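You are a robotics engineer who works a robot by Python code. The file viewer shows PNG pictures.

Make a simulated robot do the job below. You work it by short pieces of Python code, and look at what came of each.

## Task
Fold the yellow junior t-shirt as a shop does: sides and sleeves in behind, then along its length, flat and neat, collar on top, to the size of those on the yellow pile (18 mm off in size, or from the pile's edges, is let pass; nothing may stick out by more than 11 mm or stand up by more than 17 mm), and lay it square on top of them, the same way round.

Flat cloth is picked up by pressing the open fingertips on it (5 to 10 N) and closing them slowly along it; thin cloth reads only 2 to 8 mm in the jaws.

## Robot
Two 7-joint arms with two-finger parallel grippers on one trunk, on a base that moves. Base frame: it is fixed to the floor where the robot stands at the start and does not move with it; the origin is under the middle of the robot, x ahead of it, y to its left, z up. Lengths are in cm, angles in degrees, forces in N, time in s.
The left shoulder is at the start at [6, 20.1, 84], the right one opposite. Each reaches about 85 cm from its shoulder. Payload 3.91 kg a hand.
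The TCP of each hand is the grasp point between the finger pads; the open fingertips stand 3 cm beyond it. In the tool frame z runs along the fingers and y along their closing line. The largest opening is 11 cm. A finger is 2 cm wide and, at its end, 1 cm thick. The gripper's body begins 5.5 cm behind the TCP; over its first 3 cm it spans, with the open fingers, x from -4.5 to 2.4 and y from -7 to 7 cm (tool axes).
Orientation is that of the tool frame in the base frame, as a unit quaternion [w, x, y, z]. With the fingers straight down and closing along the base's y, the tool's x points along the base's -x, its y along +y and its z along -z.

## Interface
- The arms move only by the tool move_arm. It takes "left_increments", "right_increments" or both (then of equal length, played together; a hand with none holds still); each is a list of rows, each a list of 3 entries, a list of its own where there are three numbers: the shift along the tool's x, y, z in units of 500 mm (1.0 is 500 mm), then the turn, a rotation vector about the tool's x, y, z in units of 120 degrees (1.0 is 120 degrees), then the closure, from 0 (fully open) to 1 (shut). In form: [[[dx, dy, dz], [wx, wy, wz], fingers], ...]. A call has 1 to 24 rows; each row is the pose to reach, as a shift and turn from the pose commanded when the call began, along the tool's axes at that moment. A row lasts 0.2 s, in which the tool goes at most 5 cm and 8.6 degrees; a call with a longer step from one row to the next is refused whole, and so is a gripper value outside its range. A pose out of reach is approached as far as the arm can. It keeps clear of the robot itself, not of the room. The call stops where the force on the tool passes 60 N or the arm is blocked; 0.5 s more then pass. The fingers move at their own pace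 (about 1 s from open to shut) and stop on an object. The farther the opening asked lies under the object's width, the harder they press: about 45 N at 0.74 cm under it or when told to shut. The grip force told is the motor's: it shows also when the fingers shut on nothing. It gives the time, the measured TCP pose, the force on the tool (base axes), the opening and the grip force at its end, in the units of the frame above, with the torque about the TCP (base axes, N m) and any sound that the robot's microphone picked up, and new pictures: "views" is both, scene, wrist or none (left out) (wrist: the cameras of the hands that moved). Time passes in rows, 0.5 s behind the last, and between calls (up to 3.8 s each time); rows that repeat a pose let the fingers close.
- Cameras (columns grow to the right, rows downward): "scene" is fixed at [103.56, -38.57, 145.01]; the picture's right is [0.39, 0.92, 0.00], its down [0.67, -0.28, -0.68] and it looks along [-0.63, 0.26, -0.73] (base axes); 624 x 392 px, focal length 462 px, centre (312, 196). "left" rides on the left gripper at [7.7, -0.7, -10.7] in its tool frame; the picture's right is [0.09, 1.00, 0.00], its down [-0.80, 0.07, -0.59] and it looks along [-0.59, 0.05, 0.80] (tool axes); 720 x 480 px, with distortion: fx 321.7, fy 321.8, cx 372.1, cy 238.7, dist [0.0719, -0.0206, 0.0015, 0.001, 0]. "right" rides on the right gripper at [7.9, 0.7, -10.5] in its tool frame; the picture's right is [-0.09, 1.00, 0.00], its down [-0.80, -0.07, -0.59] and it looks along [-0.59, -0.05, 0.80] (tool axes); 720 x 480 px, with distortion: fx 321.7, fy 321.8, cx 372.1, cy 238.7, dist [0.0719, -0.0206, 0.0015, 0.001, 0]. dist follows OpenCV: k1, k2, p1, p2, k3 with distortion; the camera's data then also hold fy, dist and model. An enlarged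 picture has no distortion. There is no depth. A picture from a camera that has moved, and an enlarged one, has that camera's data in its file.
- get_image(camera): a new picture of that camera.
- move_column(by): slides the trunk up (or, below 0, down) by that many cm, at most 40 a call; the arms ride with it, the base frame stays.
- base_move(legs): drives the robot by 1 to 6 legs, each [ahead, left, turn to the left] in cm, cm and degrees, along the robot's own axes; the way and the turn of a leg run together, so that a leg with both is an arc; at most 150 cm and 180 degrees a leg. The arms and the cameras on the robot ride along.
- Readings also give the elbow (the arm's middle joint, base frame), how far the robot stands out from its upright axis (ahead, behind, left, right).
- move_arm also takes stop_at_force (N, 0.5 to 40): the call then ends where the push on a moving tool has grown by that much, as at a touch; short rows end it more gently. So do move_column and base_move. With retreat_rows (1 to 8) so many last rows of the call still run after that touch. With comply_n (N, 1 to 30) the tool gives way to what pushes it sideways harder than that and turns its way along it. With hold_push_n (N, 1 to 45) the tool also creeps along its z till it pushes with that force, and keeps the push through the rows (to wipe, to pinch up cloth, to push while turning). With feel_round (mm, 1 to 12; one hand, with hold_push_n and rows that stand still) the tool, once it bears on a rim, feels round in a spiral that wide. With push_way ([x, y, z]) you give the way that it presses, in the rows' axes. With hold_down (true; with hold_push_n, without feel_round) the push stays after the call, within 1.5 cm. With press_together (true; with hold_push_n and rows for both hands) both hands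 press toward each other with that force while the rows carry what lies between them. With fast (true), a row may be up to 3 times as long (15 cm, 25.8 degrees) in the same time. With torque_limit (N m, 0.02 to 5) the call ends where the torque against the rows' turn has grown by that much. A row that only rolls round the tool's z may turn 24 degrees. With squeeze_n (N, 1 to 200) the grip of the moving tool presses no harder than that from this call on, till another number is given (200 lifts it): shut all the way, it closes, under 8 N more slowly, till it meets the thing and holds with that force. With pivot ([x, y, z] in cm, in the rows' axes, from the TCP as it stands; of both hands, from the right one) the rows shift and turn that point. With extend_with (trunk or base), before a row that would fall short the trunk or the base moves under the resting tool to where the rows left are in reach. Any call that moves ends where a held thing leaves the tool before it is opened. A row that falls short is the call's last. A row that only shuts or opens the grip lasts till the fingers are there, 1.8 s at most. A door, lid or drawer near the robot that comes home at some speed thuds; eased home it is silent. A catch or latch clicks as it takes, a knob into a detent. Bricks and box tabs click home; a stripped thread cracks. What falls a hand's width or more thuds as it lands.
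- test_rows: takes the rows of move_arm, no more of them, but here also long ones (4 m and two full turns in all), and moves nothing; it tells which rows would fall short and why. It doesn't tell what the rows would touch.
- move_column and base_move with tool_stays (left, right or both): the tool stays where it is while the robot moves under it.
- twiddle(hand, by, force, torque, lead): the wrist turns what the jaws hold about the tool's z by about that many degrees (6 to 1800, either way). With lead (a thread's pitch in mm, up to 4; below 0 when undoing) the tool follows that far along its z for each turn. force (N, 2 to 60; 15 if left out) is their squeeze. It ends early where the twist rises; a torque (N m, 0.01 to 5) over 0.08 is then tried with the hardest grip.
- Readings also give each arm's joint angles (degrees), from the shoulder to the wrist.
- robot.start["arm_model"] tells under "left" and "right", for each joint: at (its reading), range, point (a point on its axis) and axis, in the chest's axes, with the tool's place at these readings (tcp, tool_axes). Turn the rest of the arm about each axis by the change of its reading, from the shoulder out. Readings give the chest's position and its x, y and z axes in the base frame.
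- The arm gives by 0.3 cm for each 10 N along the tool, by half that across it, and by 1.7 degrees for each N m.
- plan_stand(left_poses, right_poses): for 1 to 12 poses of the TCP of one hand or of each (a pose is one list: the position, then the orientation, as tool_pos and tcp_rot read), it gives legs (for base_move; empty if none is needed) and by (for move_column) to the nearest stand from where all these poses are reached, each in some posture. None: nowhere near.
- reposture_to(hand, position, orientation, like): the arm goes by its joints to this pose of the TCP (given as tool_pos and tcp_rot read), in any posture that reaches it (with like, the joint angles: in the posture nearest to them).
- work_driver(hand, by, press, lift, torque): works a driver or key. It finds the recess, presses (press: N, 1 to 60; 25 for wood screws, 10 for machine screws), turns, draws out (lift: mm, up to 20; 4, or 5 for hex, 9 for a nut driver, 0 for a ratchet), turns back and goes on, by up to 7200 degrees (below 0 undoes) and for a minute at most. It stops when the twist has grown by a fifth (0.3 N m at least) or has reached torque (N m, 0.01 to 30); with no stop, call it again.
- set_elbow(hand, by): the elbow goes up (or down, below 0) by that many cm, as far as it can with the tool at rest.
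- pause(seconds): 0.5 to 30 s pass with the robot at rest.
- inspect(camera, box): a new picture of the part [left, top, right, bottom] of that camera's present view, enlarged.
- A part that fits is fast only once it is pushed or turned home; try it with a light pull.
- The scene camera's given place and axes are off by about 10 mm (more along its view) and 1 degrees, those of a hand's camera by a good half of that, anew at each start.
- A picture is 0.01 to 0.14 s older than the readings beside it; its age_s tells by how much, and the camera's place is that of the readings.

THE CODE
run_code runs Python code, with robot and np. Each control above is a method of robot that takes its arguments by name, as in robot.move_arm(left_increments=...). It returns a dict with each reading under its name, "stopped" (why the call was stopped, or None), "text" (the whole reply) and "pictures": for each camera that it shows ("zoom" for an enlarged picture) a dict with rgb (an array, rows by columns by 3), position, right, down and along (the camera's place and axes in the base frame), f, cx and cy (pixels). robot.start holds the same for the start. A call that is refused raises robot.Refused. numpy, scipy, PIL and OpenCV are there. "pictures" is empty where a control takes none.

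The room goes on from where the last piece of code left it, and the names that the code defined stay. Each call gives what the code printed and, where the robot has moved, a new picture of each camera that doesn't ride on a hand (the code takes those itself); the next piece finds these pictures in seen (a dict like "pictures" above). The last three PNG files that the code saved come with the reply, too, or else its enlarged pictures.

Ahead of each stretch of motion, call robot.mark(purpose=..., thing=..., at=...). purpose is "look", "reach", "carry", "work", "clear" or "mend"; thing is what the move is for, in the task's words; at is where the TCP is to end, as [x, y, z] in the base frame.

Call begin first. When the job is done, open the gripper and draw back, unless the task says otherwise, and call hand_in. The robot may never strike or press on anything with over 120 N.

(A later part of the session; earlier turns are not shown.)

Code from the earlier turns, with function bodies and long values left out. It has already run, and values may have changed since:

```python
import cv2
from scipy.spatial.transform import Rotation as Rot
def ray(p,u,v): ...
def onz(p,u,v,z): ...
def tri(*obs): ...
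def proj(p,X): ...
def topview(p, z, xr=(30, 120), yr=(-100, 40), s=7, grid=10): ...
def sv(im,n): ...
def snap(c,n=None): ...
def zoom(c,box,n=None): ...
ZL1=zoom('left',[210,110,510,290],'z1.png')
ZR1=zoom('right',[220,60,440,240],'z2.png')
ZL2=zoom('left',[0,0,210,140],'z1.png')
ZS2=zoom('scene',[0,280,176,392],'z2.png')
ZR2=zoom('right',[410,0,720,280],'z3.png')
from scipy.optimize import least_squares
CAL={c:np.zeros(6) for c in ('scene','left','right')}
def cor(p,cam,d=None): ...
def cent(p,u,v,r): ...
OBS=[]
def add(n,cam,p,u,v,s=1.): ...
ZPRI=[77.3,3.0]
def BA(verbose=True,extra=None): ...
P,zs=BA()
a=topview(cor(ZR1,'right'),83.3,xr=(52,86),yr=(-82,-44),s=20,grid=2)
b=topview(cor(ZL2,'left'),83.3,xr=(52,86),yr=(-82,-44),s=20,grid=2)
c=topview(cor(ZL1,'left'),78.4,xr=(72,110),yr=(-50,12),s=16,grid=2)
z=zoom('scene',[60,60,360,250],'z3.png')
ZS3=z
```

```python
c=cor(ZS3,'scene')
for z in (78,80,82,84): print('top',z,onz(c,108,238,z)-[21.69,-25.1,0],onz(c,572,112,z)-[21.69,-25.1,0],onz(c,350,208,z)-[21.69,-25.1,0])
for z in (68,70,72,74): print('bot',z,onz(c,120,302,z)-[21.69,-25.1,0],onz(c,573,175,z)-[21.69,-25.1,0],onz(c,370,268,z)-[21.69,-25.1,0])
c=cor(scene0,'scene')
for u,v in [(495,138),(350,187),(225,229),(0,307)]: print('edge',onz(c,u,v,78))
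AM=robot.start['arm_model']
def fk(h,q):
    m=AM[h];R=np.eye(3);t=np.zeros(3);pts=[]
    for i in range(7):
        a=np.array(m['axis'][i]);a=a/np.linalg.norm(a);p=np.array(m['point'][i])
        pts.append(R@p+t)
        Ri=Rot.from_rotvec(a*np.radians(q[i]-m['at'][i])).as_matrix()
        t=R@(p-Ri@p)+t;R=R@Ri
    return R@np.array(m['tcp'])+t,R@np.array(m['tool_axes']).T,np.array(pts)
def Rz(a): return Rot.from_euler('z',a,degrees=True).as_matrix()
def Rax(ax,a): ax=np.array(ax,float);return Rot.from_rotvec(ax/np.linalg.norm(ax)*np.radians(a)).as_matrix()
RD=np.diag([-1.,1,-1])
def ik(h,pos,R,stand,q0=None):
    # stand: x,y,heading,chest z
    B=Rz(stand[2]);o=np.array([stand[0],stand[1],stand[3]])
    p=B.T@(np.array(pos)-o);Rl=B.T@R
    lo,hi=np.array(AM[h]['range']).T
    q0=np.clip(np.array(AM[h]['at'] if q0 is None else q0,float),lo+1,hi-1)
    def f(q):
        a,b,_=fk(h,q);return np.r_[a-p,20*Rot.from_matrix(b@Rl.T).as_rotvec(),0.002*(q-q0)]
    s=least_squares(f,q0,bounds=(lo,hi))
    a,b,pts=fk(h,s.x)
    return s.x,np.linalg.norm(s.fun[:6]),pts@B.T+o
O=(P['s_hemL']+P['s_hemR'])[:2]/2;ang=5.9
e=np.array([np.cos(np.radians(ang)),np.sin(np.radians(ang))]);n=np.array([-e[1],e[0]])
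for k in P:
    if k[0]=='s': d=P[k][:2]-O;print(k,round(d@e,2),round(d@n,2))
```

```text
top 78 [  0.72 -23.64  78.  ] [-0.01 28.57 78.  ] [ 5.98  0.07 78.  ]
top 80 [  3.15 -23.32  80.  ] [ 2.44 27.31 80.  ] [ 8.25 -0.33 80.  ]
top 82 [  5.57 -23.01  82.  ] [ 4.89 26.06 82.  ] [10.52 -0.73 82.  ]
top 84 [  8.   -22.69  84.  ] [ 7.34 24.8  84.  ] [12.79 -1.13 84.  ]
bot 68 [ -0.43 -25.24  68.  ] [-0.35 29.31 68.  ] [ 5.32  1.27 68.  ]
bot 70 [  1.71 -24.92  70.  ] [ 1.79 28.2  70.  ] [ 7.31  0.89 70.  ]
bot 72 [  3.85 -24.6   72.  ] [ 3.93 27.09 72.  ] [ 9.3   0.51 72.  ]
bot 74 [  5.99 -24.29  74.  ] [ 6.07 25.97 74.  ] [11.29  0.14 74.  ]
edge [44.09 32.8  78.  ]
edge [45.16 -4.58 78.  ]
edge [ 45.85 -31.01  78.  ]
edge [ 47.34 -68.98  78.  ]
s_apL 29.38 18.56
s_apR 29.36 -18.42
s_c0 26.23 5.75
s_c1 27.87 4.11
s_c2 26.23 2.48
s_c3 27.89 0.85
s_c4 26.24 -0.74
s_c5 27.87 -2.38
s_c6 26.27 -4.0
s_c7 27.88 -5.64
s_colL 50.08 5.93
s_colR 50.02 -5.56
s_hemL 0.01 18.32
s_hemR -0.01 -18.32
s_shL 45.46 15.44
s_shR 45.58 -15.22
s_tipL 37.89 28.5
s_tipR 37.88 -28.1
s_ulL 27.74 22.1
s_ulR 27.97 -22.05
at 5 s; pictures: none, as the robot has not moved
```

```python
from scipy.spatial.transform import Slerp
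S={}
def upd(r):
    for k,v in r.items():
        if k not in('pictures','text'): S[k]=v
    return r
def q2R(q): return Rot.from_quat([q[1],q[2],q[3],q[0]]).as_matrix()
def R2q(R): q=Rot.from_matrix(R).as_quat();return [q[3],q[0],q[1],q[2]]
def cur(h): return np.array(S[h+'_tool_pos'],float),q2R(S[h+'_tcp_rot'])
def tip(h): p,R=cur(h);return p+3*R[:,2]
def rows(h,poses):
    p0,R0=cur(h)
    return [[(R0.T@(np.array(p)-p0)/50).tolist(),(np.degrees(Rot.from_matrix(R0.T@R).as_rotvec())/120).tolist(),float(np.clip(1-g/11,0,1))] for p,R,g in poses]
def ease(N,a=0.25):
    t=(np.arange(N)+.5)/N;v=np.minimum(1,np.minimum(t,1-t)/a+0.15);c=np.cumsum(v);return c/c[-1]
def slerp(R0,R1,u): return R0@Rot.from_rotvec(u*Rot.from_matrix(R0.T@R1).as_rotvec()).as_matrix()
def line(a,b,N,us=None):
    us=ease(N) if us is None else us
    return [(a[0]+(np.array(b[0])-a[0])*u,slerp(a[1],b[1],u),a[2]+(b[2]-a[2])*u) for u in us]
def steps(h,poses):
    ps=[cur(h)]+[(p,R) for p,R,g in poses]
    return max(np.linalg.norm(np.array(b[0])-a[0]) for a,b in zip(ps,ps[1:])),max(np.degrees(Rot.from_matrix(a[1].T@b[1]).magnitude()) for a,b in zip(ps,ps[1:]))
def show():
    print('t',S['time'],'stopped',S['stopped'],'base',S['robot x, y, heading'],'chest',S['chest position'])
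    for h in('left','right'):
        p,R=cur(h);print(h,p,'tip',tip(h),'z',R[:,2],'y',R[:,1],'F',S[h+'_force'],'open',S[h+'_opening'],'grip',S[h+'_gripper_force'],'q',S[h+'_joint angles'],'elbow',S[h+'_elbow'])
def kw(L,R):
    k={}
    if L: k['left_increments']=rows('left',L)
    if R: k['right_increments']=rows('right',R)
    return k
def go(L=None,R=None,**k):
    k.setdefault('views','none')
    r=upd(robot.move_arm(**kw(L,R),**k));show()
    extra=[l for l in r['text'].split('\n') if not any(l.startswith(x) for x in('time','left_','right_','trunk tr','robot x','stands','chest'))]
    if extra: print(extra)
    return r
def test(L=None,R=None):
    for h,x in(('left',L),('right',R)):
        if x: print(h,'max step',steps(h,x))
    print(robot.test_rows(**kw(L,R))['text'])
def tool(yaw,pitch=0,roll=0):
    # yaw about z; pitch>0: fingers point away from the camera side; roll>0: fingers point to tool +y
    return Rz(yaw)@Rax([0,1,0],-pitch)@Rax([1,0,0],roll)@RD
def sh(s,t,z=78.): return np.r_[O+s*e+t*n,z]
upd(r0:=robot.test_rows(left_increments=[[[0,0,0],[0,0,0],0]]));print(r0['text'])
stand=(26.5,-31,-8,112)
def chk(h,tp,R,q0=None):
    q,err,pts=ik(h,np.array(tp)-3*R[:,2],R,stand,q0);print(h,np.array(tp),'err %.2f'%err,q.round(),'elbow',pts[3].round(),'wrist',pts[5].round());return q
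for pit in (8,12,15): chk('left',sh(45.5,-9.9),tool(5.9,pit))
chk('right',sh(1.6,-9.9),tool(5.9))
print(tool(90,0,-35)[:,2])
for tp in ([101,6,116],[80,6,96],[62,6,79]):
    chk('left',tp,tool(90,0,-35));chk('right',np.array(tp)-[0,44,0],tool(90,0,-35))
```

```text
every row is in reach
left [100.01 -28.62  78.  ] err 0.01 [ -4.  98.  -5.   8. -18.  69.  23.] elbow [ 68. -20. 109.] wrist [ 97. -29. 101.]
left [100.01 -28.62  78.  ] err 0.00 [ -6.  90.  -7.  25. -20.  56.  28.] elbow [ 68. -20. 113.] wrist [ 95. -29. 101.]
left [100.01 -28.62  78.  ] err 0.00 [ -7.  87.  -9.  33. -22.  50.  31.] elbow [ 68. -20. 115.] wrist [ 94. -29. 101.]
right [ 56.35 -33.14  78.  ] err 0.00 [-49.  68. -14. 116.  -8.  10.  36.] elbow [ 52. -37. 132.] wrist [ 56. -33. 102.]
[ 0.57 -0.   -0.82]
left [101   6 116] err 0.00 [ 10.  39. -19.  45.   4.  56.  71.] elbow [ 58.  -3. 136.] wrist [ 88.   6. 135.]
right [101 -38 116] err 0.01 [-26.  67.   8.  21. -37.  68. -71.] elbow [ 58. -48. 129.] wrist [ 88. -38. 135.]
left [80  6 96] err 0.01 [ 34.  20.  -0. 112.  16.   6.  42.] elbow [ 47.   4. 140.] wrist [ 67.   6. 115.]
right [ 80 -38  96] err 0.00 [-14.  47.  18. 105. -93.  38.   2.] elbow [ 53. -57. 136.] wrist [ 67. -38. 115.]
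left [62  6 79] err 0.00 [ 65.  43.   0. 133. -36. -38.  63.] elbow [ 48.  15. 128.] wrist [49.  6. 98.]
right [ 62 -38  79] err 0.00 [  -3.   78.   24.  131. -143.   73.   51.] elbow [ 62. -57. 119.] wrist [ 49. -38.  98.]
at 5 s; pictures: scene
```

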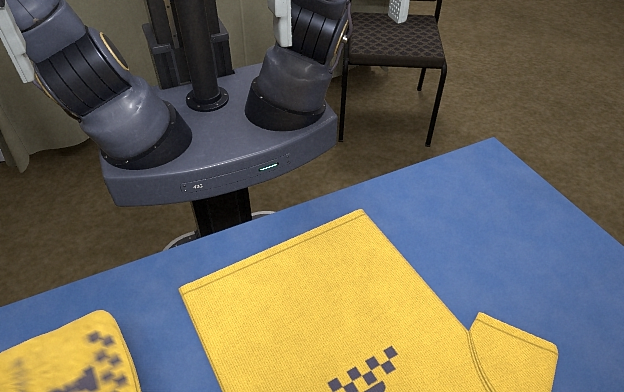

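```python
def base_pose():
    A=np.array(S['chest axes']);return np.array(S['chest position'][:2]),np.degrees(np.arctan2(A[0][1],A[0][0]))
def drive(x,y,hd,**k):
    p,h0=base_pose();w=hd-h0
    d=Rz(-(h0+w/2))[:2,:2]@(np.array([x,y])-p)
    if abs(w)>1e-3: d=d*(np.radians(w)/2)/np.sin(np.radians(w)/2)
    r=upd(robot.base_move(legs=[[float(d[0]),float(d[1]),float(w)]],**k));show();print(base_pose(),S['chest axes']);return r
robot.mark(purpose='reach',thing='yellow junior t-shirt',at=sh(45.5,-9.9,81).tolist())
upd(robot.move_column(by=8));print(S['chest axes'],base_pose())
drive(26.5,-31,-8)
L2=snap('left','l.png');R2=snap('right','r.png')
```

```text
[[1.0, -0.0014, -0.0015], [0.0014, 1.0, 0.0006], [0.0015, -0.0006, 1.0]] (array([ 21.69, -25.1 ]), np.float64(-0.08021403891183722))
t 8.7 stopped None base [26.61, -31.13, -8.0] chest [26.52, -31.14, 112.04]
left [ 70.98 -30.69 134.3 ] tip [ 70.97 -30.68 131.3 ] z [-0.  0. -1.] y [0.14 0.99 0.  ] F [0.0, 0.0, -0.1] open 11.0 grip 0.1 q [-37.5, 28.8, -3.0, 50.3, -16.1, 111.9, 30.1] elbow [48.0, -12.8, 143.3]
right [ 56.47 -63.96 130.49] tip [ 56.46 -63.95 127.49] z [-0.  0. -1.] y [0.14 0.99 0.  ] F [0.1, 0.2, 0.0] open 11.0 grip 0.1 q [-3.0, -3.5, 7.6, 82.8, -19.8, 103.7, 6.3] elbow [26.0, -63.1, 143.7]
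(array([ 26.52, -31.14]), np.float64(-7.764649907651412)) [[0.9908, -0.1351, -0.0012], [0.1351, 0.9908, 0.0004], [0.0011, -0.0006, 1.0]]
at 9 s; pictures: scene, l.png, r.png
```

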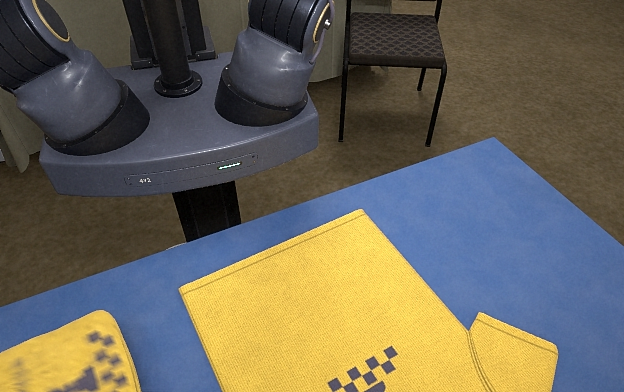

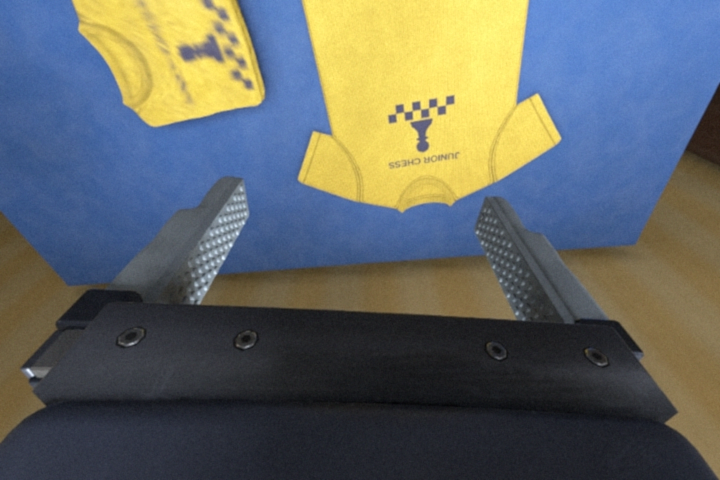

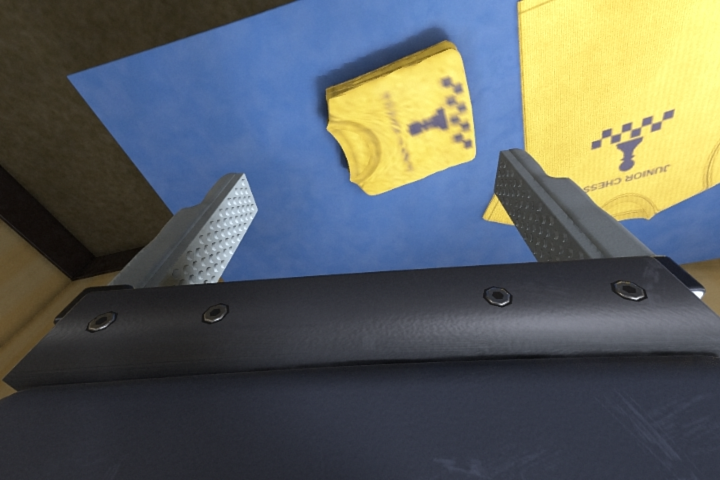

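```python
def autoadd(p,cam,names,dbg=None):
    c=cor(p,cam);im=p['rgb'].copy();H,W=im.shape[:2]
    yel=cv2.GaussianBlur((p['rgb'][...,0].astype(np.float32)-p['rgb'][...,2]),(0,0),1.0)
    for nme in names:
        u,v=proj(c,P[nme])[0];sc=c['f']/((P[nme]-c['position'])@c['along'])
        if not(15<u<W-15 and 15<v<H-15): continue
        try:
            if '_c' in nme and nme[3:].isdigit():
                u2,v2=cent(p,u,v,max(3,int(round(sc*1.0))));s=max(.6,sc*(.06 if nme[0]=='s' else .14))
            else:
                w=max(4,int(sc*.8));u2,v2=cv2.cornerSubPix(yel,np.float32([[[u,v]]]),(w,w),(-1,-1),(3,40,.01))[0,0];s=max(1,sc*.12)
        except Exception as ex: continue
        if np.hypot(u2-u,v2-v)<sc*1.0:
            add(nme,cam,p,float(u2),float(v2),s);cv2.circle(im,(int(round(u2)),int(round(v2))),3,(255,0,0),1)
        cv2.drawMarker(im,(int(round(u)),int(round(v))),(0,255,0),0,5)
    if dbg: sv(im,dbg)
SC=['s_c%d'%i for i in range(8)];PC=['p_c%d'%i for i in range(8)]
ZL3=zoom('left',[280,50,580,250]);ZL4=zoom('left',[90,0,290,135]);ZR3=zoom('right',[300,30,540,210]);ZR4=zoom('right',[540,80,720,230])
autoadd(ZL3,'left',SC+['s_ulL','s_ulR','s_tipL','s_tipR','s_colL','s_colR'],'z1.png')
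autoadd(ZL4,'left',PC);autoadd(ZR3,'right',PC,'z2.png');autoadd(ZR4,'right',SC,'z3.png')
P,zs=BA()
O=(P['s_hemL']+P['s_hemR'])[:2]/2
for k in P:
    d=P[k][:2]-O;print(k,P[k],round(d@e,2),round(d@n,2))
```

```text
{'scene': array([0.23, 0.11, 0.85, 0.95, 0.53, 0.41]), 'left': array([ 0.08, -0.17, -0.24,  0.15,  0.78,  0.39]), 'right': array([-0.05,  0.6 ,  0.41, -0.32, -0.41, -0.08])} z 78.6821899450297 cost 14.901651397357435
p_c0 [ 63.04 -53.76  84.22] 6.01 -31.17
p_c1 [ 64.45 -52.04  84.2 ] 7.58 -29.6
p_c2 [ 66.2  -53.27  83.86] 9.2 -31.0
p_c3 [ 67.56 -51.59  83.97] 10.72 -29.48
p_c4 [ 69.28 -52.83  83.83] 12.31 -30.89
p_c5 [ 70.63 -51.2   84.12] 13.81 -29.41
p_c6 [ 72.4  -52.45  84.2 ] 15.45 -30.83
p_c7 [ 73.8  -50.96  84.32] 17.0 -29.49
s_apL [81.1  -2.02 78.65] 29.29 18.44
s_apR [ 84.9  -38.63  78.69] 29.3 -18.37
s_c0 [ 79.32 -15.04  78.69] 26.18 5.68
s_c1 [ 81.12 -16.49  78.69] 27.81 4.04
s_c2 [ 79.67 -18.29  78.7 ] 26.19 2.4
s_c3 [ 81.47 -19.71  78.69] 27.83 0.81
s_c4 [ 80.01 -21.47  78.7 ] 26.2 -0.8
s_c5 [ 81.8  -22.91  78.69] 27.83 -2.41
s_c6 [ 80.36 -24.7   78.69] 26.22 -4.04
s_c7 [ 82.14 -26.14  78.69] 27.84 -5.66
s_colL [103.   -12.46  78.68] 50.0 5.8
s_colR [104.21 -23.87  78.68] 50.03 -5.67
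s_hemL [51.94 -5.22 78.67] -0.05 18.25
s_hemR [ 55.79 -41.52  78.66] 0.05 -18.25
s_shL [97.44 -3.42 78.68] 45.39 15.37
s_shR [100.69 -33.81  78.68] 45.5 -15.19
s_tipL [88.36  8.54 78.67] 37.59 28.2
s_tipR [ 94.27 -47.42  78.69] 37.72 -28.07
s_ulL [79.13  1.3  78.7 ] 27.66 21.95
s_ulR [ 83.84 -42.33  78.67] 27.86 -21.94
t_cornerNL [44.02 32.63 78.31] -4.03 56.72
at 9 s; pictures: z1.png, z2.png, z3.png
```

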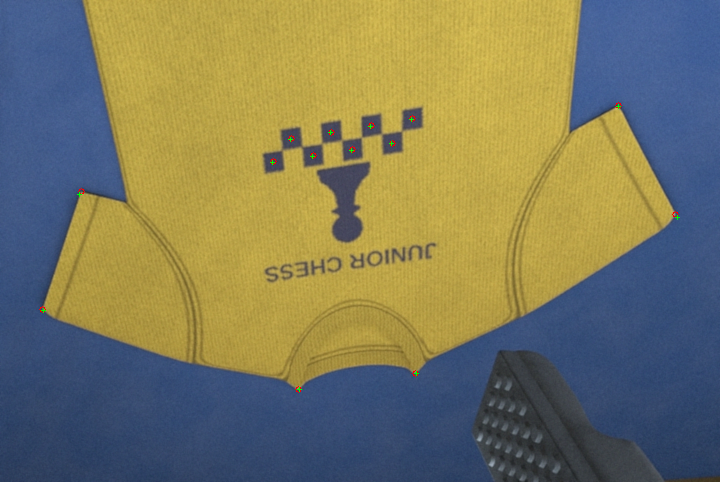

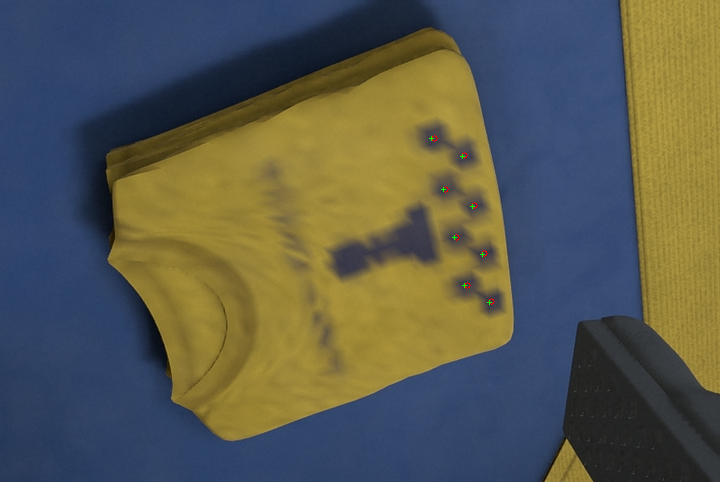

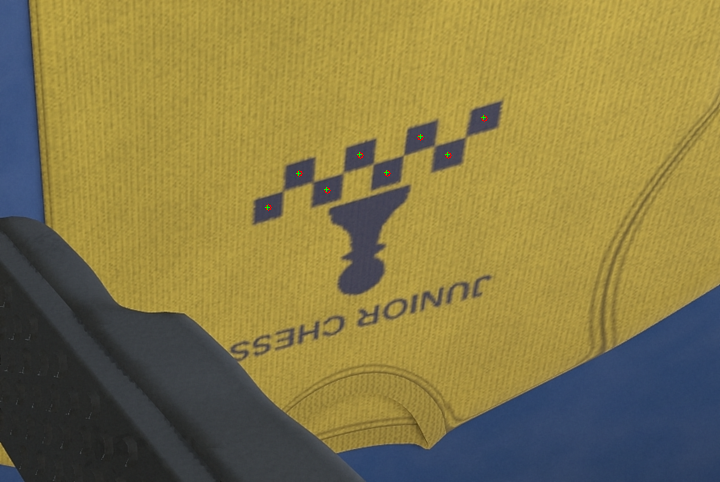

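```python
ang=6.0;e=np.array([np.cos(np.radians(ang)),np.sin(np.radians(ang))]);n=np.array([-e[1],e[0]])
def at(tp,R,g): return (np.array(tp,float)-3*R[:,2],R,g)
def now(h,g=None): p,R=cur(h);return (p,R,S[h+'_opening'] if g is None else g)
RL=tool(ang,10);RR=tool(ang)
tl=sh(45.5,-9.9,78.3)-6*RL[:,2];tr=sh(1.6,-9.9,84.3)
L=line(now('left'),at(tl,RL,4.6),17);R=line(now('right'),at(tr,RR,4.6),17)
test(L,R)
test(L+[at(sh(45.5,-9.9,77.8),RL,4.6)],R+[at(sh(1.6,-9.9,77.8),RR,4.6)])
```

```text
left max step (np.float64(3.914880257539622), np.float64(1.2237394186601982))
right max step (np.float64(3.8032501825663942), np.float64(0.9879720480130191))
every row is in reach
left max step (np.float64(6.4929844076567145), np.float64(1.2237394186601982))
right max step (np.float64(6.5), np.float64(0.9879720480130191))
every row is in reach
at 9 s; pictures: scene
```

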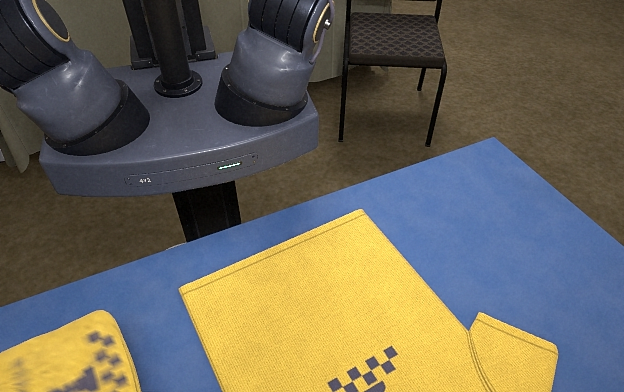

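```python
robot.mark(purpose='reach',thing='yellow junior t-shirt',at=sh(45.5,-9.9,81).tolist())
go(L,R)
L3=snap('left','l.png');R3=snap('right','r.png')
```

```text
t 13.2 stopped None base [26.61, -31.13, -8.0] chest [26.67, -31.07, 112.03]
left [ 98.58 -28.67  87.24] tip [ 99.09 -28.62  84.28] z [ 0.17  0.02 -0.99] y [-0.1   0.99 -0.  ] F [-0.1, 0.1, 0.1] open 4.69 grip 0.0 q [-8.9, 80.9, -9.3, 33.2, -16.4, 59.9, 27.3] elbow [67.3, -19.4, 118.8]
right [ 56.43 -33.04  87.3 ] tip [ 56.42 -33.05  84.3 ] z [-0. -0. -1.] y [-0.1   0.99 -0.  ] F [-0.1, -0.1, 0.0] open 4.6 grip 0.1 q [-35.8, 54.9, 4.0, 119.4, -46.9, 26.5, 70.9] elbow [53.0, -46.4, 135.9]
["left joints allow a turn about the tool's z of: [210.0, -150.0]", "right joints allow a turn about the tool's z of: [200.0, -260.0]"]
at 13 s; pictures: scene, l.png, r.png
```

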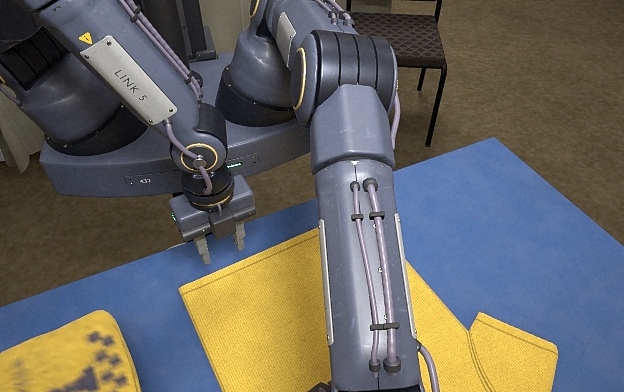

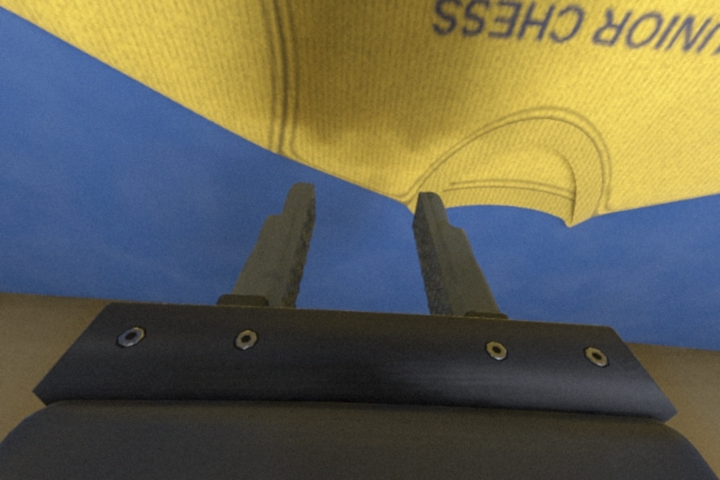

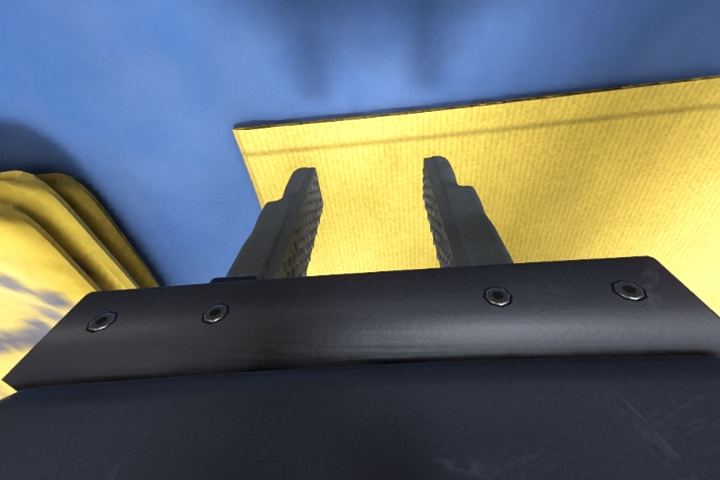

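```python
ZL5=zoom('left',[250,110,470,256],'z1.png');ZR5=zoom('right',[220,90,480,263],'z2.png')
def tp_(h,x,y,z): p,R=cur(h);return p+R@np.array([x,y,z])
for h,z in(('left',ZL5),('right',ZR5)):
    g=S[h+'_opening']
    for lab,c in(('raw',z),('cor',cor(z,h))):
        print(h,lab,[proj(c,tp_(h,x,y,3))[0].round(1).tolist() for y in(-g/2,g/2) for x in(1,-1)])
print(proj(cor(L3,'left'),[P['s_colL'],P['s_shR'],P['s_colR']]),proj(cor(R3,'right'),P['s_hemR']))
```

```text
left raw [[244.2, 223.3], [244.0, 343.4], [573.7, 249.8], [549.6, 366.2]]
left cor [[224.9, 241.7], [225.7, 359.2], [549.4, 266.0], [527.2, 379.6]]
right raw [[278.9, 274.1], [299.0, 372.7], [554.5, 252.0], [554.6, 353.7]]
right cor [[284.6, 228.0], [305.3, 332.3], [568.4, 204.5], [567.7, 312.4]]
[[570.48 227.28]
 [281.6  153.79]
 [418.45 217.62]] [[232.85 131.19]]
at 13 s; pictures: z1.png, z2.png
```

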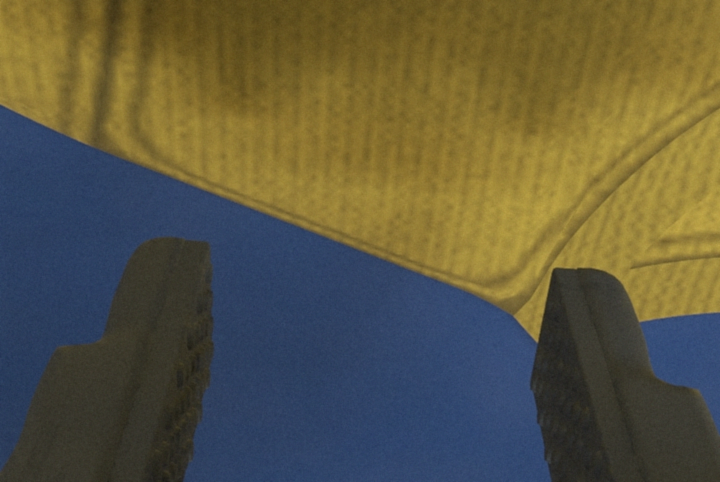

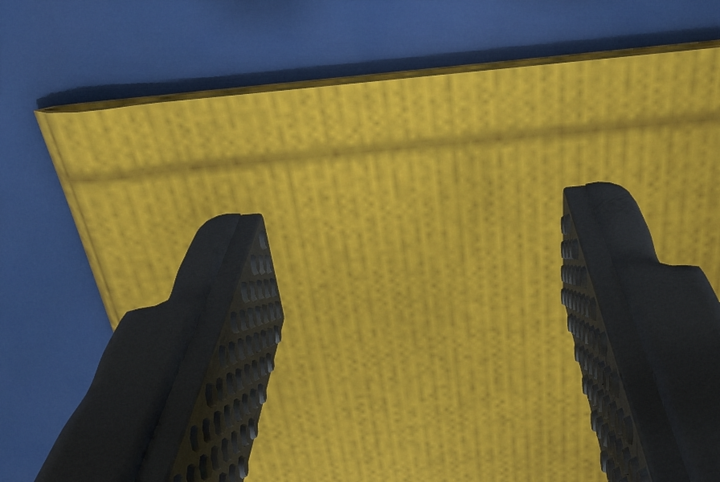

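```python
FOBS=[]
def fadd(h,p,pose,g,uvs,s):
    for (sx,sy),(u,v) in zip([(1,-1),(-1,-1),(1,1),(-1,1)],uvs): FOBS.append((h,p,pose,g,sx,sy,u,v,s))
fadd('left',ZL5,cur('left'),4.65,[(209,242),(211,360),(555,268),(530,380)],3)
fadd('right',ZR5,cur('right'),4.6,[(262,214),(284,318),(564,188),(561,300)],3)
st=robot.start
fadd('left',left0,(np.array(st['left_tool_pos']),q2R(st['left_tcp_rot'])),11,[(243,179),(249,213),(487,197),(476,231)],1.5)
fadd('right',right0,(np.array(st['right_tool_pos']),q2R(st['right_tcp_rot'])),11,[(244,173),(257,208),(500,151),(495,189)],1.5)
add('s_hemR','right',ZR5,34,110,3);add('s_colL','left',L3,571,226,2);add('s_shR','left',ZL5,105,149,5)
FP=np.array([1,.1,3.])
def BA(verbose=True):
    global FP
    names=sorted({o[0] for o in OBS});idx={n:i for i,n in enumerate(names)}
    X0=[]
    for n in names:
        ob=[(cor(o[2],o[1]),o[3],o[4]) for o in OBS if o[0]==n]
        X0.append(P[n] if n in P else onz(*ob[0],78.3 if n[0] in 'st' else 83))
    cams=['scene','left','right']
    x0=np.r_[np.concatenate([CAL[c] for c in cams]),78.3,FP,np.ravel(X0)]
    def res(x,det=False):
        r=[];Q=x[22:].reshape(-1,3);cache={};fp=x[19:22]
        def C(p,cam):
            k=cams.index(cam)
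            if id(p) not in cache: cache[id(p)]=cor(p,cam,x[6*k:6*k+6])
            return cache[id(p)]
        for n,cam,p,u,v,s in OBS: r.extend((proj(C(p,cam),Q[idx[n]])[0]-[u,v])/s)
        for h,p,(p0,R0),g,sx,sy,u,v,s in FOBS: r.extend((proj(C(p,h),p0+R0@np.array([sx*fp[0],sy*(g/2+fp[1]),fp[2]]))[0]-[u,v])/s)
        if det: return np.array(r).reshape(-1,2)
        r.extend(x[0:6]/[.6,.6,1.,.6,.6,.6]);r.extend(x[6:12]/[.35,.35,.35,.4,.4,.4]);r.extend(x[12:18]/[.35,.35,.35,.4,.4,.4])
        r.append((x[18]-ZPRI[0])/ZPRI[1]);r.extend((fp-[1,.1,3])/[.1,.1,.1])
        for n in names:
            if n[0]=='s': r.append((Q[idx[n],2]-x[18])/.1)
            elif n[0]=='t': r.append((Q[idx[n],2]-x[18]+.4)/.15)
            else: r.append((Q[idx[n],2]-83)/20)
        return np.array(r)
    s=least_squares(res,x0,loss='soft_l1',f_scale=2)
    for k,c in enumerate(cams): CAL[c]=s.x[6*k:6*k+6]
    FP=s.x[19:22]
    Q={n:s.x[22+3*idx[n]:25+3*idx[n]] for n in names}
    if verbose:
        print(CAL,'z',s.x[18],'FP',FP,'cost',s.cost)
        rr=res(s.x,True)
        for o,r in zip(OBS+FOBS,rr):
            if np.abs(r).max()>2: print('  big',o[0],o[1] if isinstance(o[1],str) else 'finger',r)
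    return Q,s.x[18]
P,zs=BA()
O=(P['s_hemL']+P['s_hemR'])[:2]/2
for k in P:
    d=P[k][:2]-O;print(k,P[k],round(d@e,2),round(d@n,2))
```

```text
{'scene': array([0.32, 0.26, 1.02, 0.81, 0.61, 0.34]), 'left': array([ 0.12, -0.21,  0.11,  0.11,  0.88,  0.37]), 'right': array([ 0.2 ,  0.89,  0.76, -0.06, -0.48, -0.11])} z 78.34935364507047 FP [0.96 0.1  2.97] cost 22.72086835416061
p_c0 [ 63.29 -53.61  83.92] 5.96 -31.16
p_c1 [ 64.69 -51.9   83.91] 7.53 -29.6
p_c2 [ 66.45 -53.12  83.57] 9.15 -31.01
p_c3 [ 67.81 -51.45  83.68] 10.68 -29.48
p_c4 [ 69.53 -52.69  83.54] 12.26 -30.89
p_c5 [ 70.87 -51.06  83.83] 13.76 -29.42
p_c6 [ 72.65 -52.31  83.9 ] 15.4 -30.85
p_c7 [ 74.05 -50.82  84.02] 16.95 -29.51
s_apL [81.32 -1.85 78.3 ] 29.3 18.43
s_apR [ 85.13 -38.48  78.36] 29.26 -18.4
s_c0 [ 79.54 -14.89  78.37] 26.16 5.65
s_c1 [ 81.34 -16.34  78.36] 27.8 4.02
s_c2 [ 79.89 -18.15  78.38] 26.17 2.37
s_c3 [ 81.69 -19.56  78.35] 27.82 0.78
s_c4 [ 80.23 -21.33  78.37] 26.18 -0.82
s_c5 [ 82.02 -22.76  78.36] 27.81 -2.44
s_c6 [ 80.58 -24.55  78.36] 26.19 -4.07
s_c7 [ 82.36 -26.    78.36] 27.81 -5.7
s_colL [103.21 -12.27  78.35] 49.98 5.78
s_colR [104.47 -23.69  78.34] 50.03 -5.71
s_hemL [52.17 -5.1  78.32] -0.03 18.24
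s_hemR [ 56.05 -41.38  78.35] 0.03 -18.24
s_shL [97.67 -3.22 78.35] 45.41 15.36
s_shR [101.03 -33.66  78.35] 45.57 -15.27
s_tipL [88.57  8.72 78.33] 37.62 28.19
s_tipR [ 94.52 -47.27  78.36] 37.68 -28.12
s_ulL [79.33  1.47 78.37] 27.67 21.94
s_ulR [ 84.08 -42.19  78.34] 27.83 -21.98
t_cornerNL [44.21 32.85 77.88] -3.98 56.82
at 13 s; pictures: none, as the robot has not moved
```

```python
ang=6.1;e=np.array([np.cos(np.radians(ang)),np.sin(np.radians(ang))]);n=np.array([-e[1],e[0]])
RL=tool(ang,10);RR=tool(ang)
tl=sh(45.5,-9.9,78.3)-0.9*RL[:,2];tr=sh(1.6,-9.9,79.1)
go(line(now('left',4.6),at(tl,RL,4.6),4),line(now('right',4.6),at(tr,RR,4.6),4))
def still(g,N): return [[[0,0,0],[0,0,0],float(1-g/11)]]*N
def raw(**k):
    k.setdefault('views','none');r=upd(robot.move_arm(**k));show()
    extra=[l for l in r['text'].split('\n') if not any(l.startswith(x) for x in('time','left_','right_','trunk tr','robot x','stands','chest','left joints','right joints'))]
    if extra: print(extra)
    return r
raw(left_increments=still(4.6,7),right_increments=still(4.6,7),hold_push_n=7)
L4=snap('left','l.png');R4=snap('right','r.png')
```

```text
t 14.6 stopped None base [26.61, -31.13, -8.0] chest [26.68, -31.06, 112.12]
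left [ 99.75 -28.27  82.16] tip [100.27 -28.22  79.21] z [ 0.17  0.02 -0.98] y [-0.11  0.99 -0.  ] F [0.1, 0.2, 0.2] open 4.69 grip 0.0 q [-5.8, 90.2, -9.1, 22.1, -16.1, 60.6, 25.9] elbow [67.9, -19.7, 113.2]
right [ 56.78 -32.87  82.15] tip [ 56.78 -32.86  79.15] z [-0.  0. -1.] y [-0.11  0.99  0.  ] F [-0.1, -0.4, 0.2] open 4.6 grip 0.0 q [-38.1, 64.2, -1.9, 116.7, -52.1, 17.9, 75.3] elbow [55.0, -42.6, 132.4]
["left joints allow a turn about the tool's z of: [200.0, -150.0]", "right joints allow a turn about the tool's z of: [210.0, -260.0]"]
t 16.4 stopped None base [26.61, -31.13, -8.0] chest [26.6, -31.06, 112.12]
left [100.   -28.22  81.35] tip [100.53 -28.17  78.4 ] z [ 0.18  0.02 -0.98] y [-0.11  0.99 -0.  ] F [-0.3, -0.2, 7.3] open 4.6 grip 0.1 q [-5.1, 93.0, -9.0, 17.7, -16.0, 62.2, 25.2] elbow [67.9, -19.9, 111.5]
right [ 56.77 -32.91  81.26] tip [ 56.78 -32.9   78.26] z [ 0.  0. -1.] y [-0.11  0.99  0.  ] F [0.3, 0.0, 7.3] open 4.6 grip 0.0 q [-38.7, 65.9, -3.1, 116.1, -52.6, 16.4, 76.0] elbow [55.3, -41.8, 131.7]
at 16 s; pictures: scene, l.png, r.png
```

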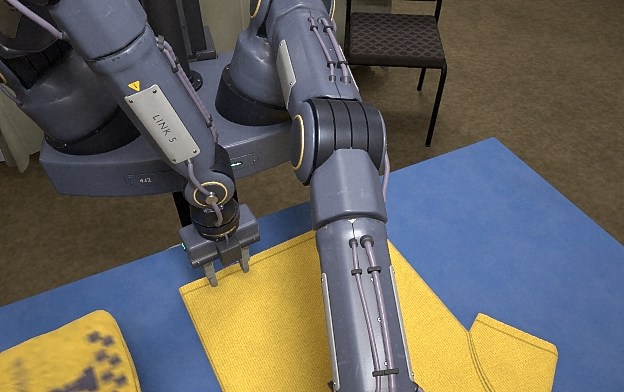

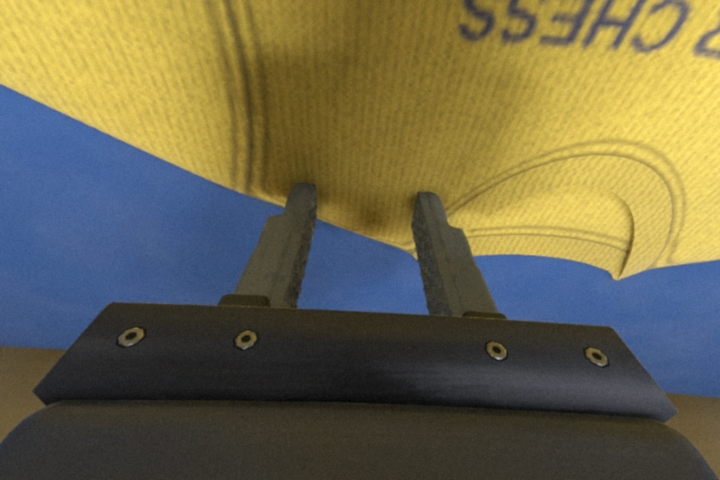

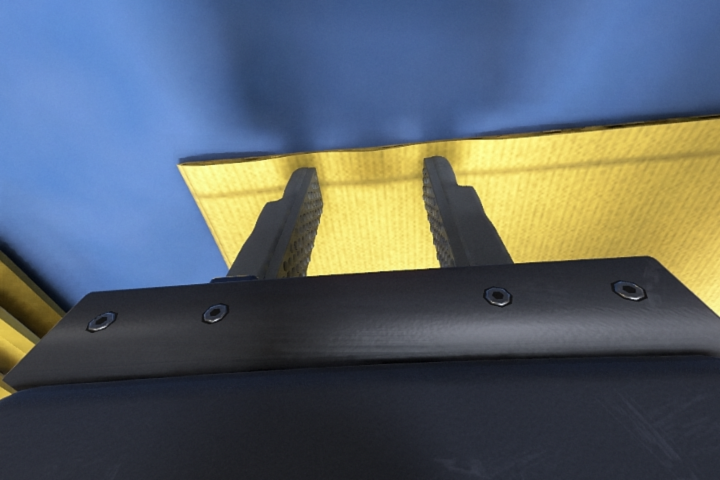

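```python
robot.mark(purpose='work',thing='yellow junior t-shirt',at=S['left_tool_pos'])
def closing(g0,N): return [[[0,0,0],[0,0,0],float(1-g/11)] for g in np.linspace(g0,0,N+1)[1:]]
c=closing(4.6,11)+still(0,2)
raw(left_increments=c,right_increments=c,hold_push_n=7)
L5=snap('left','l.png');R5=snap('right','r.png')
```

```text
t 21.9 stopped None base [26.61, -31.13, -8.0] chest [26.61, -31.06, 112.12]
left [100.04 -28.26  81.36] tip [100.58 -28.21  78.41] z [ 0.18  0.02 -0.98] y [-0.11  0.99 -0.  ] F [-0.2, 0.1, 5.5] open 0.34 grip 45.2 q [-5.1, 93.1, -9.0, 17.5, -16.0, 62.2, 25.4] elbow [67.9, -19.9, 111.5]
right [ 56.79 -32.9   81.27] tip [ 56.8  -32.88  78.27] z [ 0.    0.01 -1.  ] y [-0.11  0.99  0.01] F [0.4, -0.3, 7.1] open 0.3 grip 45.4 q [-38.8, 65.8, -3.2, 116.2, -52.6, 16.2, 75.8] elbow [55.2, -41.8, 131.8]
at 22 s; pictures: scene, l.png, r.png
```

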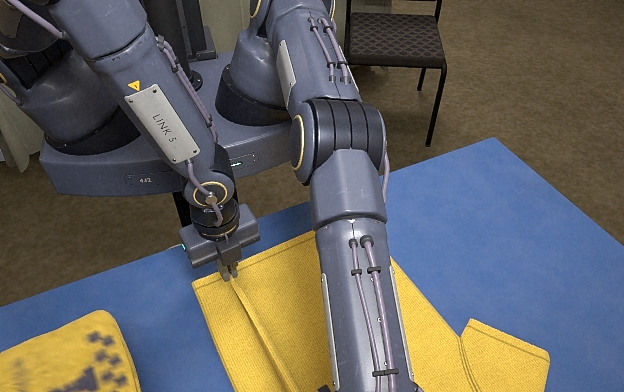

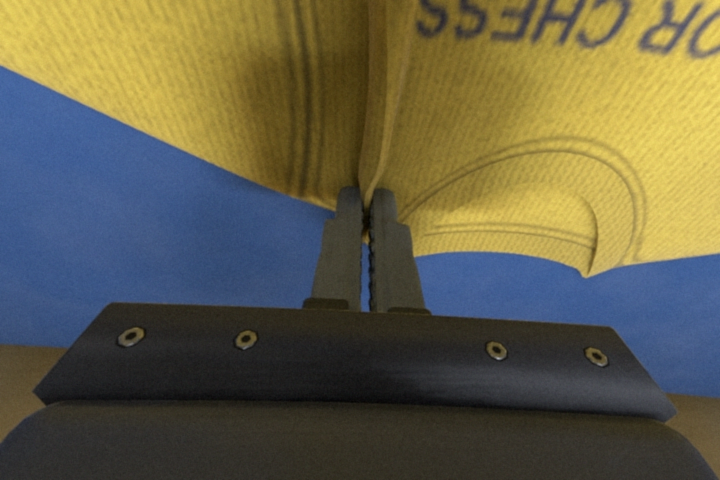

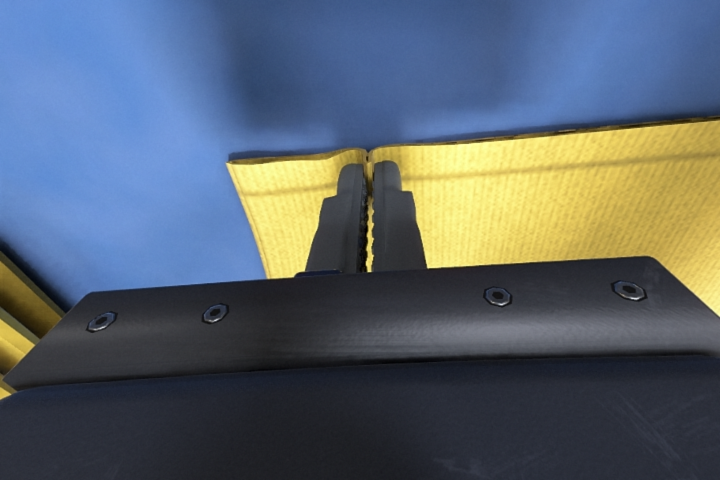

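```python
from scipy.interpolate import PchipInterpolator as PC_
tl0,tr0=tip('left'),tip('right');D=np.linalg.norm(tl0-tr0);psi0=np.degrees(np.arctan2(*(tl0-tr0)[1::-1]));print(D,psi0)
def pair(tl,psi,roll,D,g=0):
    d=np.array([np.cos(np.radians(psi)),np.sin(np.radians(psi)),0])
    Rr=Rax(d,roll)
    return at(tl,Rr@tool(psi,10),g),at(np.array(tl)-D*d-[0,0,.14],Rr@tool(psi),g)
K=np.array([[0,*tl0,psi0,0],[.12,99.8,-27.2,88,7,0],[.3,98,-22,103,16,-2],[.6,97,-8,117,48,-12],[1,100,6,119,90,-25]])
f1=PC_(K[:,0],K[:,1:])
def PP(u): v=f1(u);return pair(v[:3],v[3],v[4],D+0.15*min(1,u*10))
ps=[PP(u) for u in np.linspace(0,1,21)[1:]]
print(ps[-1][0][1][:,2])
down=[pair([x,6,z],90,-25,D) for x,z in[(90,108),(80,98),(70,88),(61,79)]]
test([p[0] for p in ps+down],[p[1] for p in ps+down])
```

```text
44.02372350227588 6.0887409289445955
[ 0.42  0.17 -0.89]
left max step (np.float64(14.866068747318506), np.float64(6.264578326683422))
right max step (np.float64(14.866825484951384), np.float64(6.264578326683424))
right hand would fall short: row 20 (row 20: joint 4 at its end (1 is at the shoulder); short by 3.7 cm and 4.0 degrees; another posture of the arm reaches the last pose; with extend_with the robot looks for a place from which the rows are in reach)
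at 22 s; pictures: scene
```

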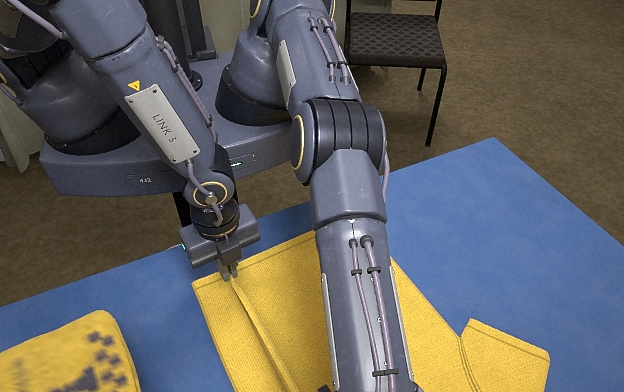

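```python
K=np.array([[0,*tl0,psi0,0],[.12,99.8,-27.2,88,7,0],[.3,98,-22,103,16,-3],[.6,97,-9,115,48,-16],[1,99,6,117.5,90,-35]])
f1=PC_(K[:,0],K[:,1:])
ps=[PP(u) for u in np.linspace(0,1,19)[1:]]
down=[pair([x,6,z],90,r,D) for x,z,r in[(92,111,-33),(85,104,-30),(78,97,-27),(71,90,-25),(65,84,-25),(59,79,-25)]]
test([p[0] for p in ps+down],[p[1] for p in ps+down])
```

```text
left max step (np.float64(9.802047163947673), np.float64(7.146348848143932))
right max step (np.float64(9.80054478475952), np.float64(7.146348848143933))
every row is in reach
at 22 s; pictures: scene
```

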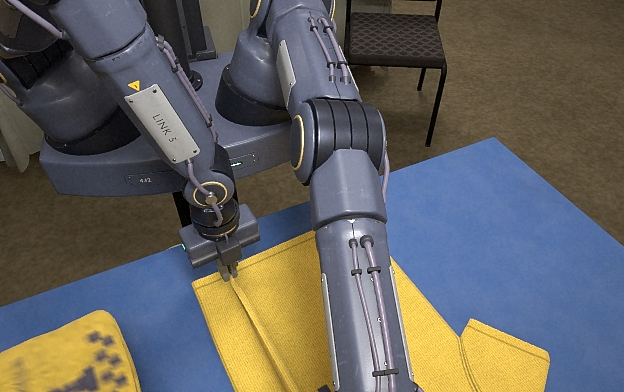

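```python
robot.mark(purpose='work',thing='yellow junior t-shirt',at=PP(1)[0][0].tolist())
ps=[PP(u) for u in 0.3*ease(12,.3)]
go([p[0] for p in ps],[p[1] for p in ps])
L6=snap('left','l.png');R6=snap('right','r.png')
```

```text
t 24.8 stopped None base [26.61, -31.13, -8.0] chest [26.65, -31.07, 112.06]
left [ 97.4  -22.05 105.66] tip [ 97.93 -22.03 102.71] z [ 0.18  0.01 -0.98] y [-0.27  0.96 -0.04] F [-0.3, 0.0, -0.3] open 0.34 grip 45.1 q [-10.2, 59.2, -10.6, 40.6, -13.9, 72.6, 30.8] elbow [63.5, -14.7, 130.1]
right [ 55.45 -33.98 105.6 ] tip [ 55.49 -34.15 102.61] z [ 0.01 -0.06 -1.  ] y [-0.27  0.96 -0.06] F [0.3, 0.4, -0.8] open 0.3 grip 45.0 q [-30.6, 28.1, 22.4, 115.8, -29.6, 60.1, 48.2] elbow [42.8, -56.3, 142.9]
["left joints allow a turn about the tool's z of: [210.0, -150.0]", "right joints allow a turn about the tool's z of: [170.0, -250.0]"]
at 25 s; pictures: scene, l.png, r.png
```

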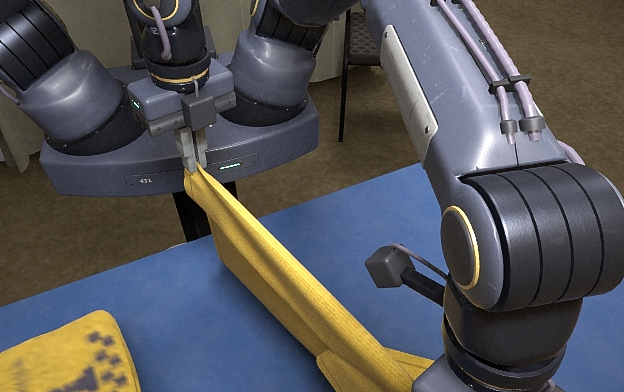

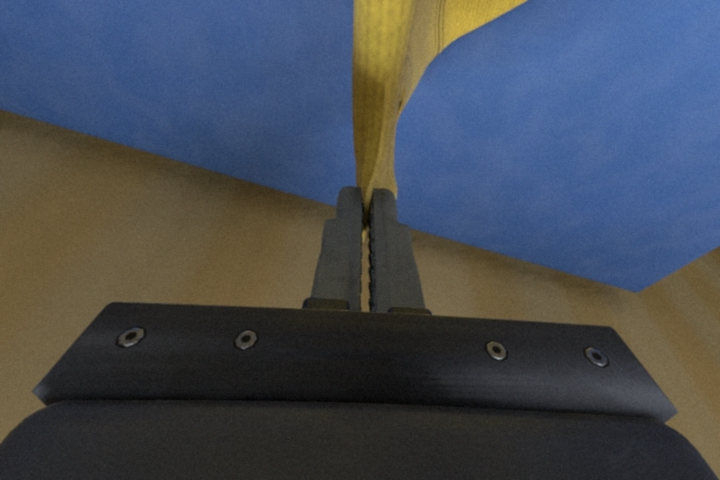

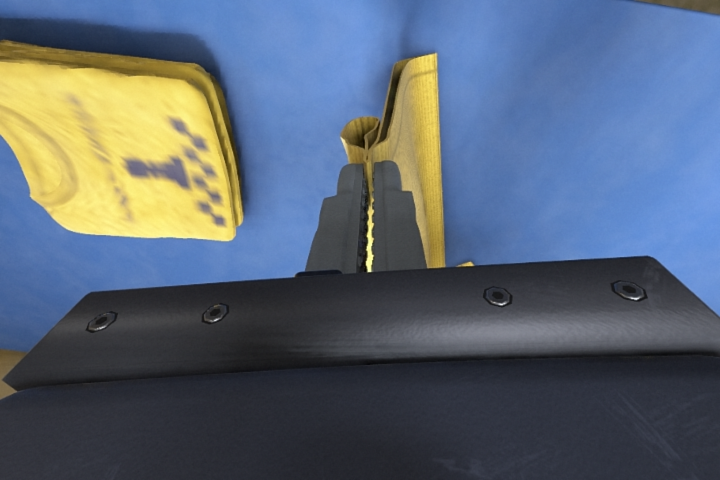

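```python
ps=[PP(u) for u in 0.3+0.7*ease(22,.25)]
print(steps('left',[p[0] for p in ps]),steps('right',[p[1] for p in ps]))
go([p[0] for p in ps],[p[1] for p in ps])
L7=snap('left','l.png');R7=snap('right','r.png')
```

```text
(np.float64(2.5206822838022536), np.float64(5.0308474809912465)) (np.float64(3.242446180575582), np.float64(5.0308474809912465))
t 30.7 stopped None base [26.61, -31.13, -8.0] chest [26.72, -31.0, 112.08]
left [ 97.3    5.63 119.66] tip [ 99.     6.14 117.24] z [ 0.57  0.17 -0.81] y [-0.82 -0.   -0.57] F [0.2, -0.8, -0.4] open 0.34 grip 45.0 q [-0.5, 33.9, -26.7, 55.4, -6.6, 49.8, 80.6] elbow [55.0, -5.1, 138.5]
right [ 97.29 -38.13 119.81] tip [ 99.   -38.12 117.35] z [ 0.57  0.   -0.82] y [-0.82  0.   -0.57] F [0.3, 0.7, -0.1] open 0.3 grip 44.9 q [-20.4, 60.9, 27.4, 32.9, -55.6, 69.1, -62.8] elbow [57.6, -51.6, 131.1]
["left joints allow a turn about the tool's z of: [270.0, -110.0]", "right joints allow a turn about the tool's z of: [240.0, -110.0]"]
at 31 s; pictures: scene, l.png, r.png
```

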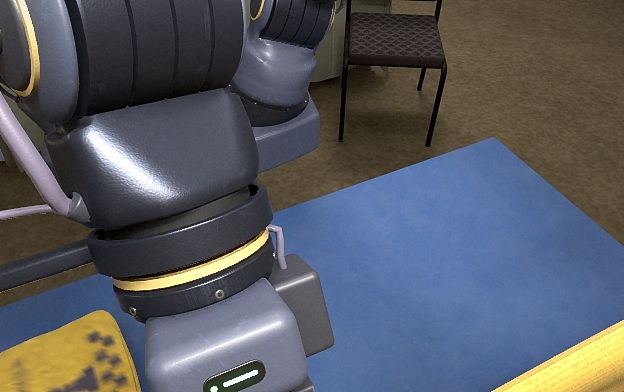

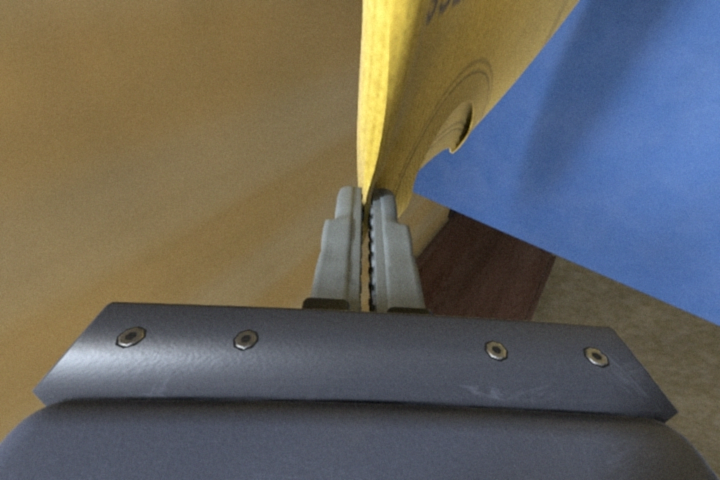

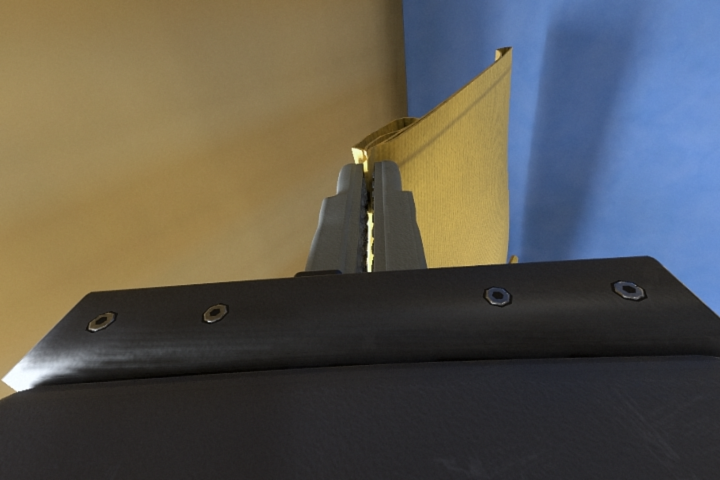

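```python
K2=np.array([[0,99,6.1,117.3,-35],[.12,94,6,114.2,-34],[.35,84,6,105.5,-30],[.6,73.5,6,95.5,-27],[.85,63,6,84.8,-26],[1,57,6,79.45,-26]])
f2=PC_(K2[:,0],K2[:,1:])
def PD(u): v=f2(u);return pair(v[:3],90,v[3],D+0.15)
ps=[PD(u) for u in ease(24,.2)]
L=[p[0] for p in ps];R=[p[1] for p in ps]
t=robot.test_rows(**kw(L,R))['text'];print(t,steps('left',L))
if t.startswith('every row'):
    robot.mark(purpose='work',thing='yellow junior t-shirt',at=L[-1][0].tolist())
    go(L,R)
    L8=snap('left','l.png');R8=snap('right','r.png')
```

```text
every row is in reach (np.float64(2.968615710397578), np.float64(0.9572759848203374))
t 37.0 stopped None base [26.61, -31.13, -8.0] chest [26.59, -30.99, 111.96]
left [55.75  5.25 82.14] tip [57.05  5.77 79.48] z [ 0.43  0.17 -0.89] y [-0.9   0.   -0.44] F [0.2, -0.2, 0.1] open 0.34 grip 45.3 q [23.6, 52.2, -41.2, 142.0, -28.4, -55.3, 82.7] elbow [61.6, 1.8, 127.8]
right [ 55.84 -38.31  81.83] tip [ 57.17 -38.33  79.14] z [ 0.44 -0.01 -0.9 ] y [-0.9   0.   -0.44] F [0.2, 0.5, 1.0] open 0.3 grip 44.6 q [-19.5, 71.3, 13.7, 135.6, -135.3, 57.7, 64.2] elbow [60.4, -49.6, 125.8]
["left joints allow a turn about the tool's z of: [320.0, -250.0]", "right joints allow a turn about the tool's z of: [30.0, -210.0]"]
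at 37 s; pictures: scene, l.png, r.png
```

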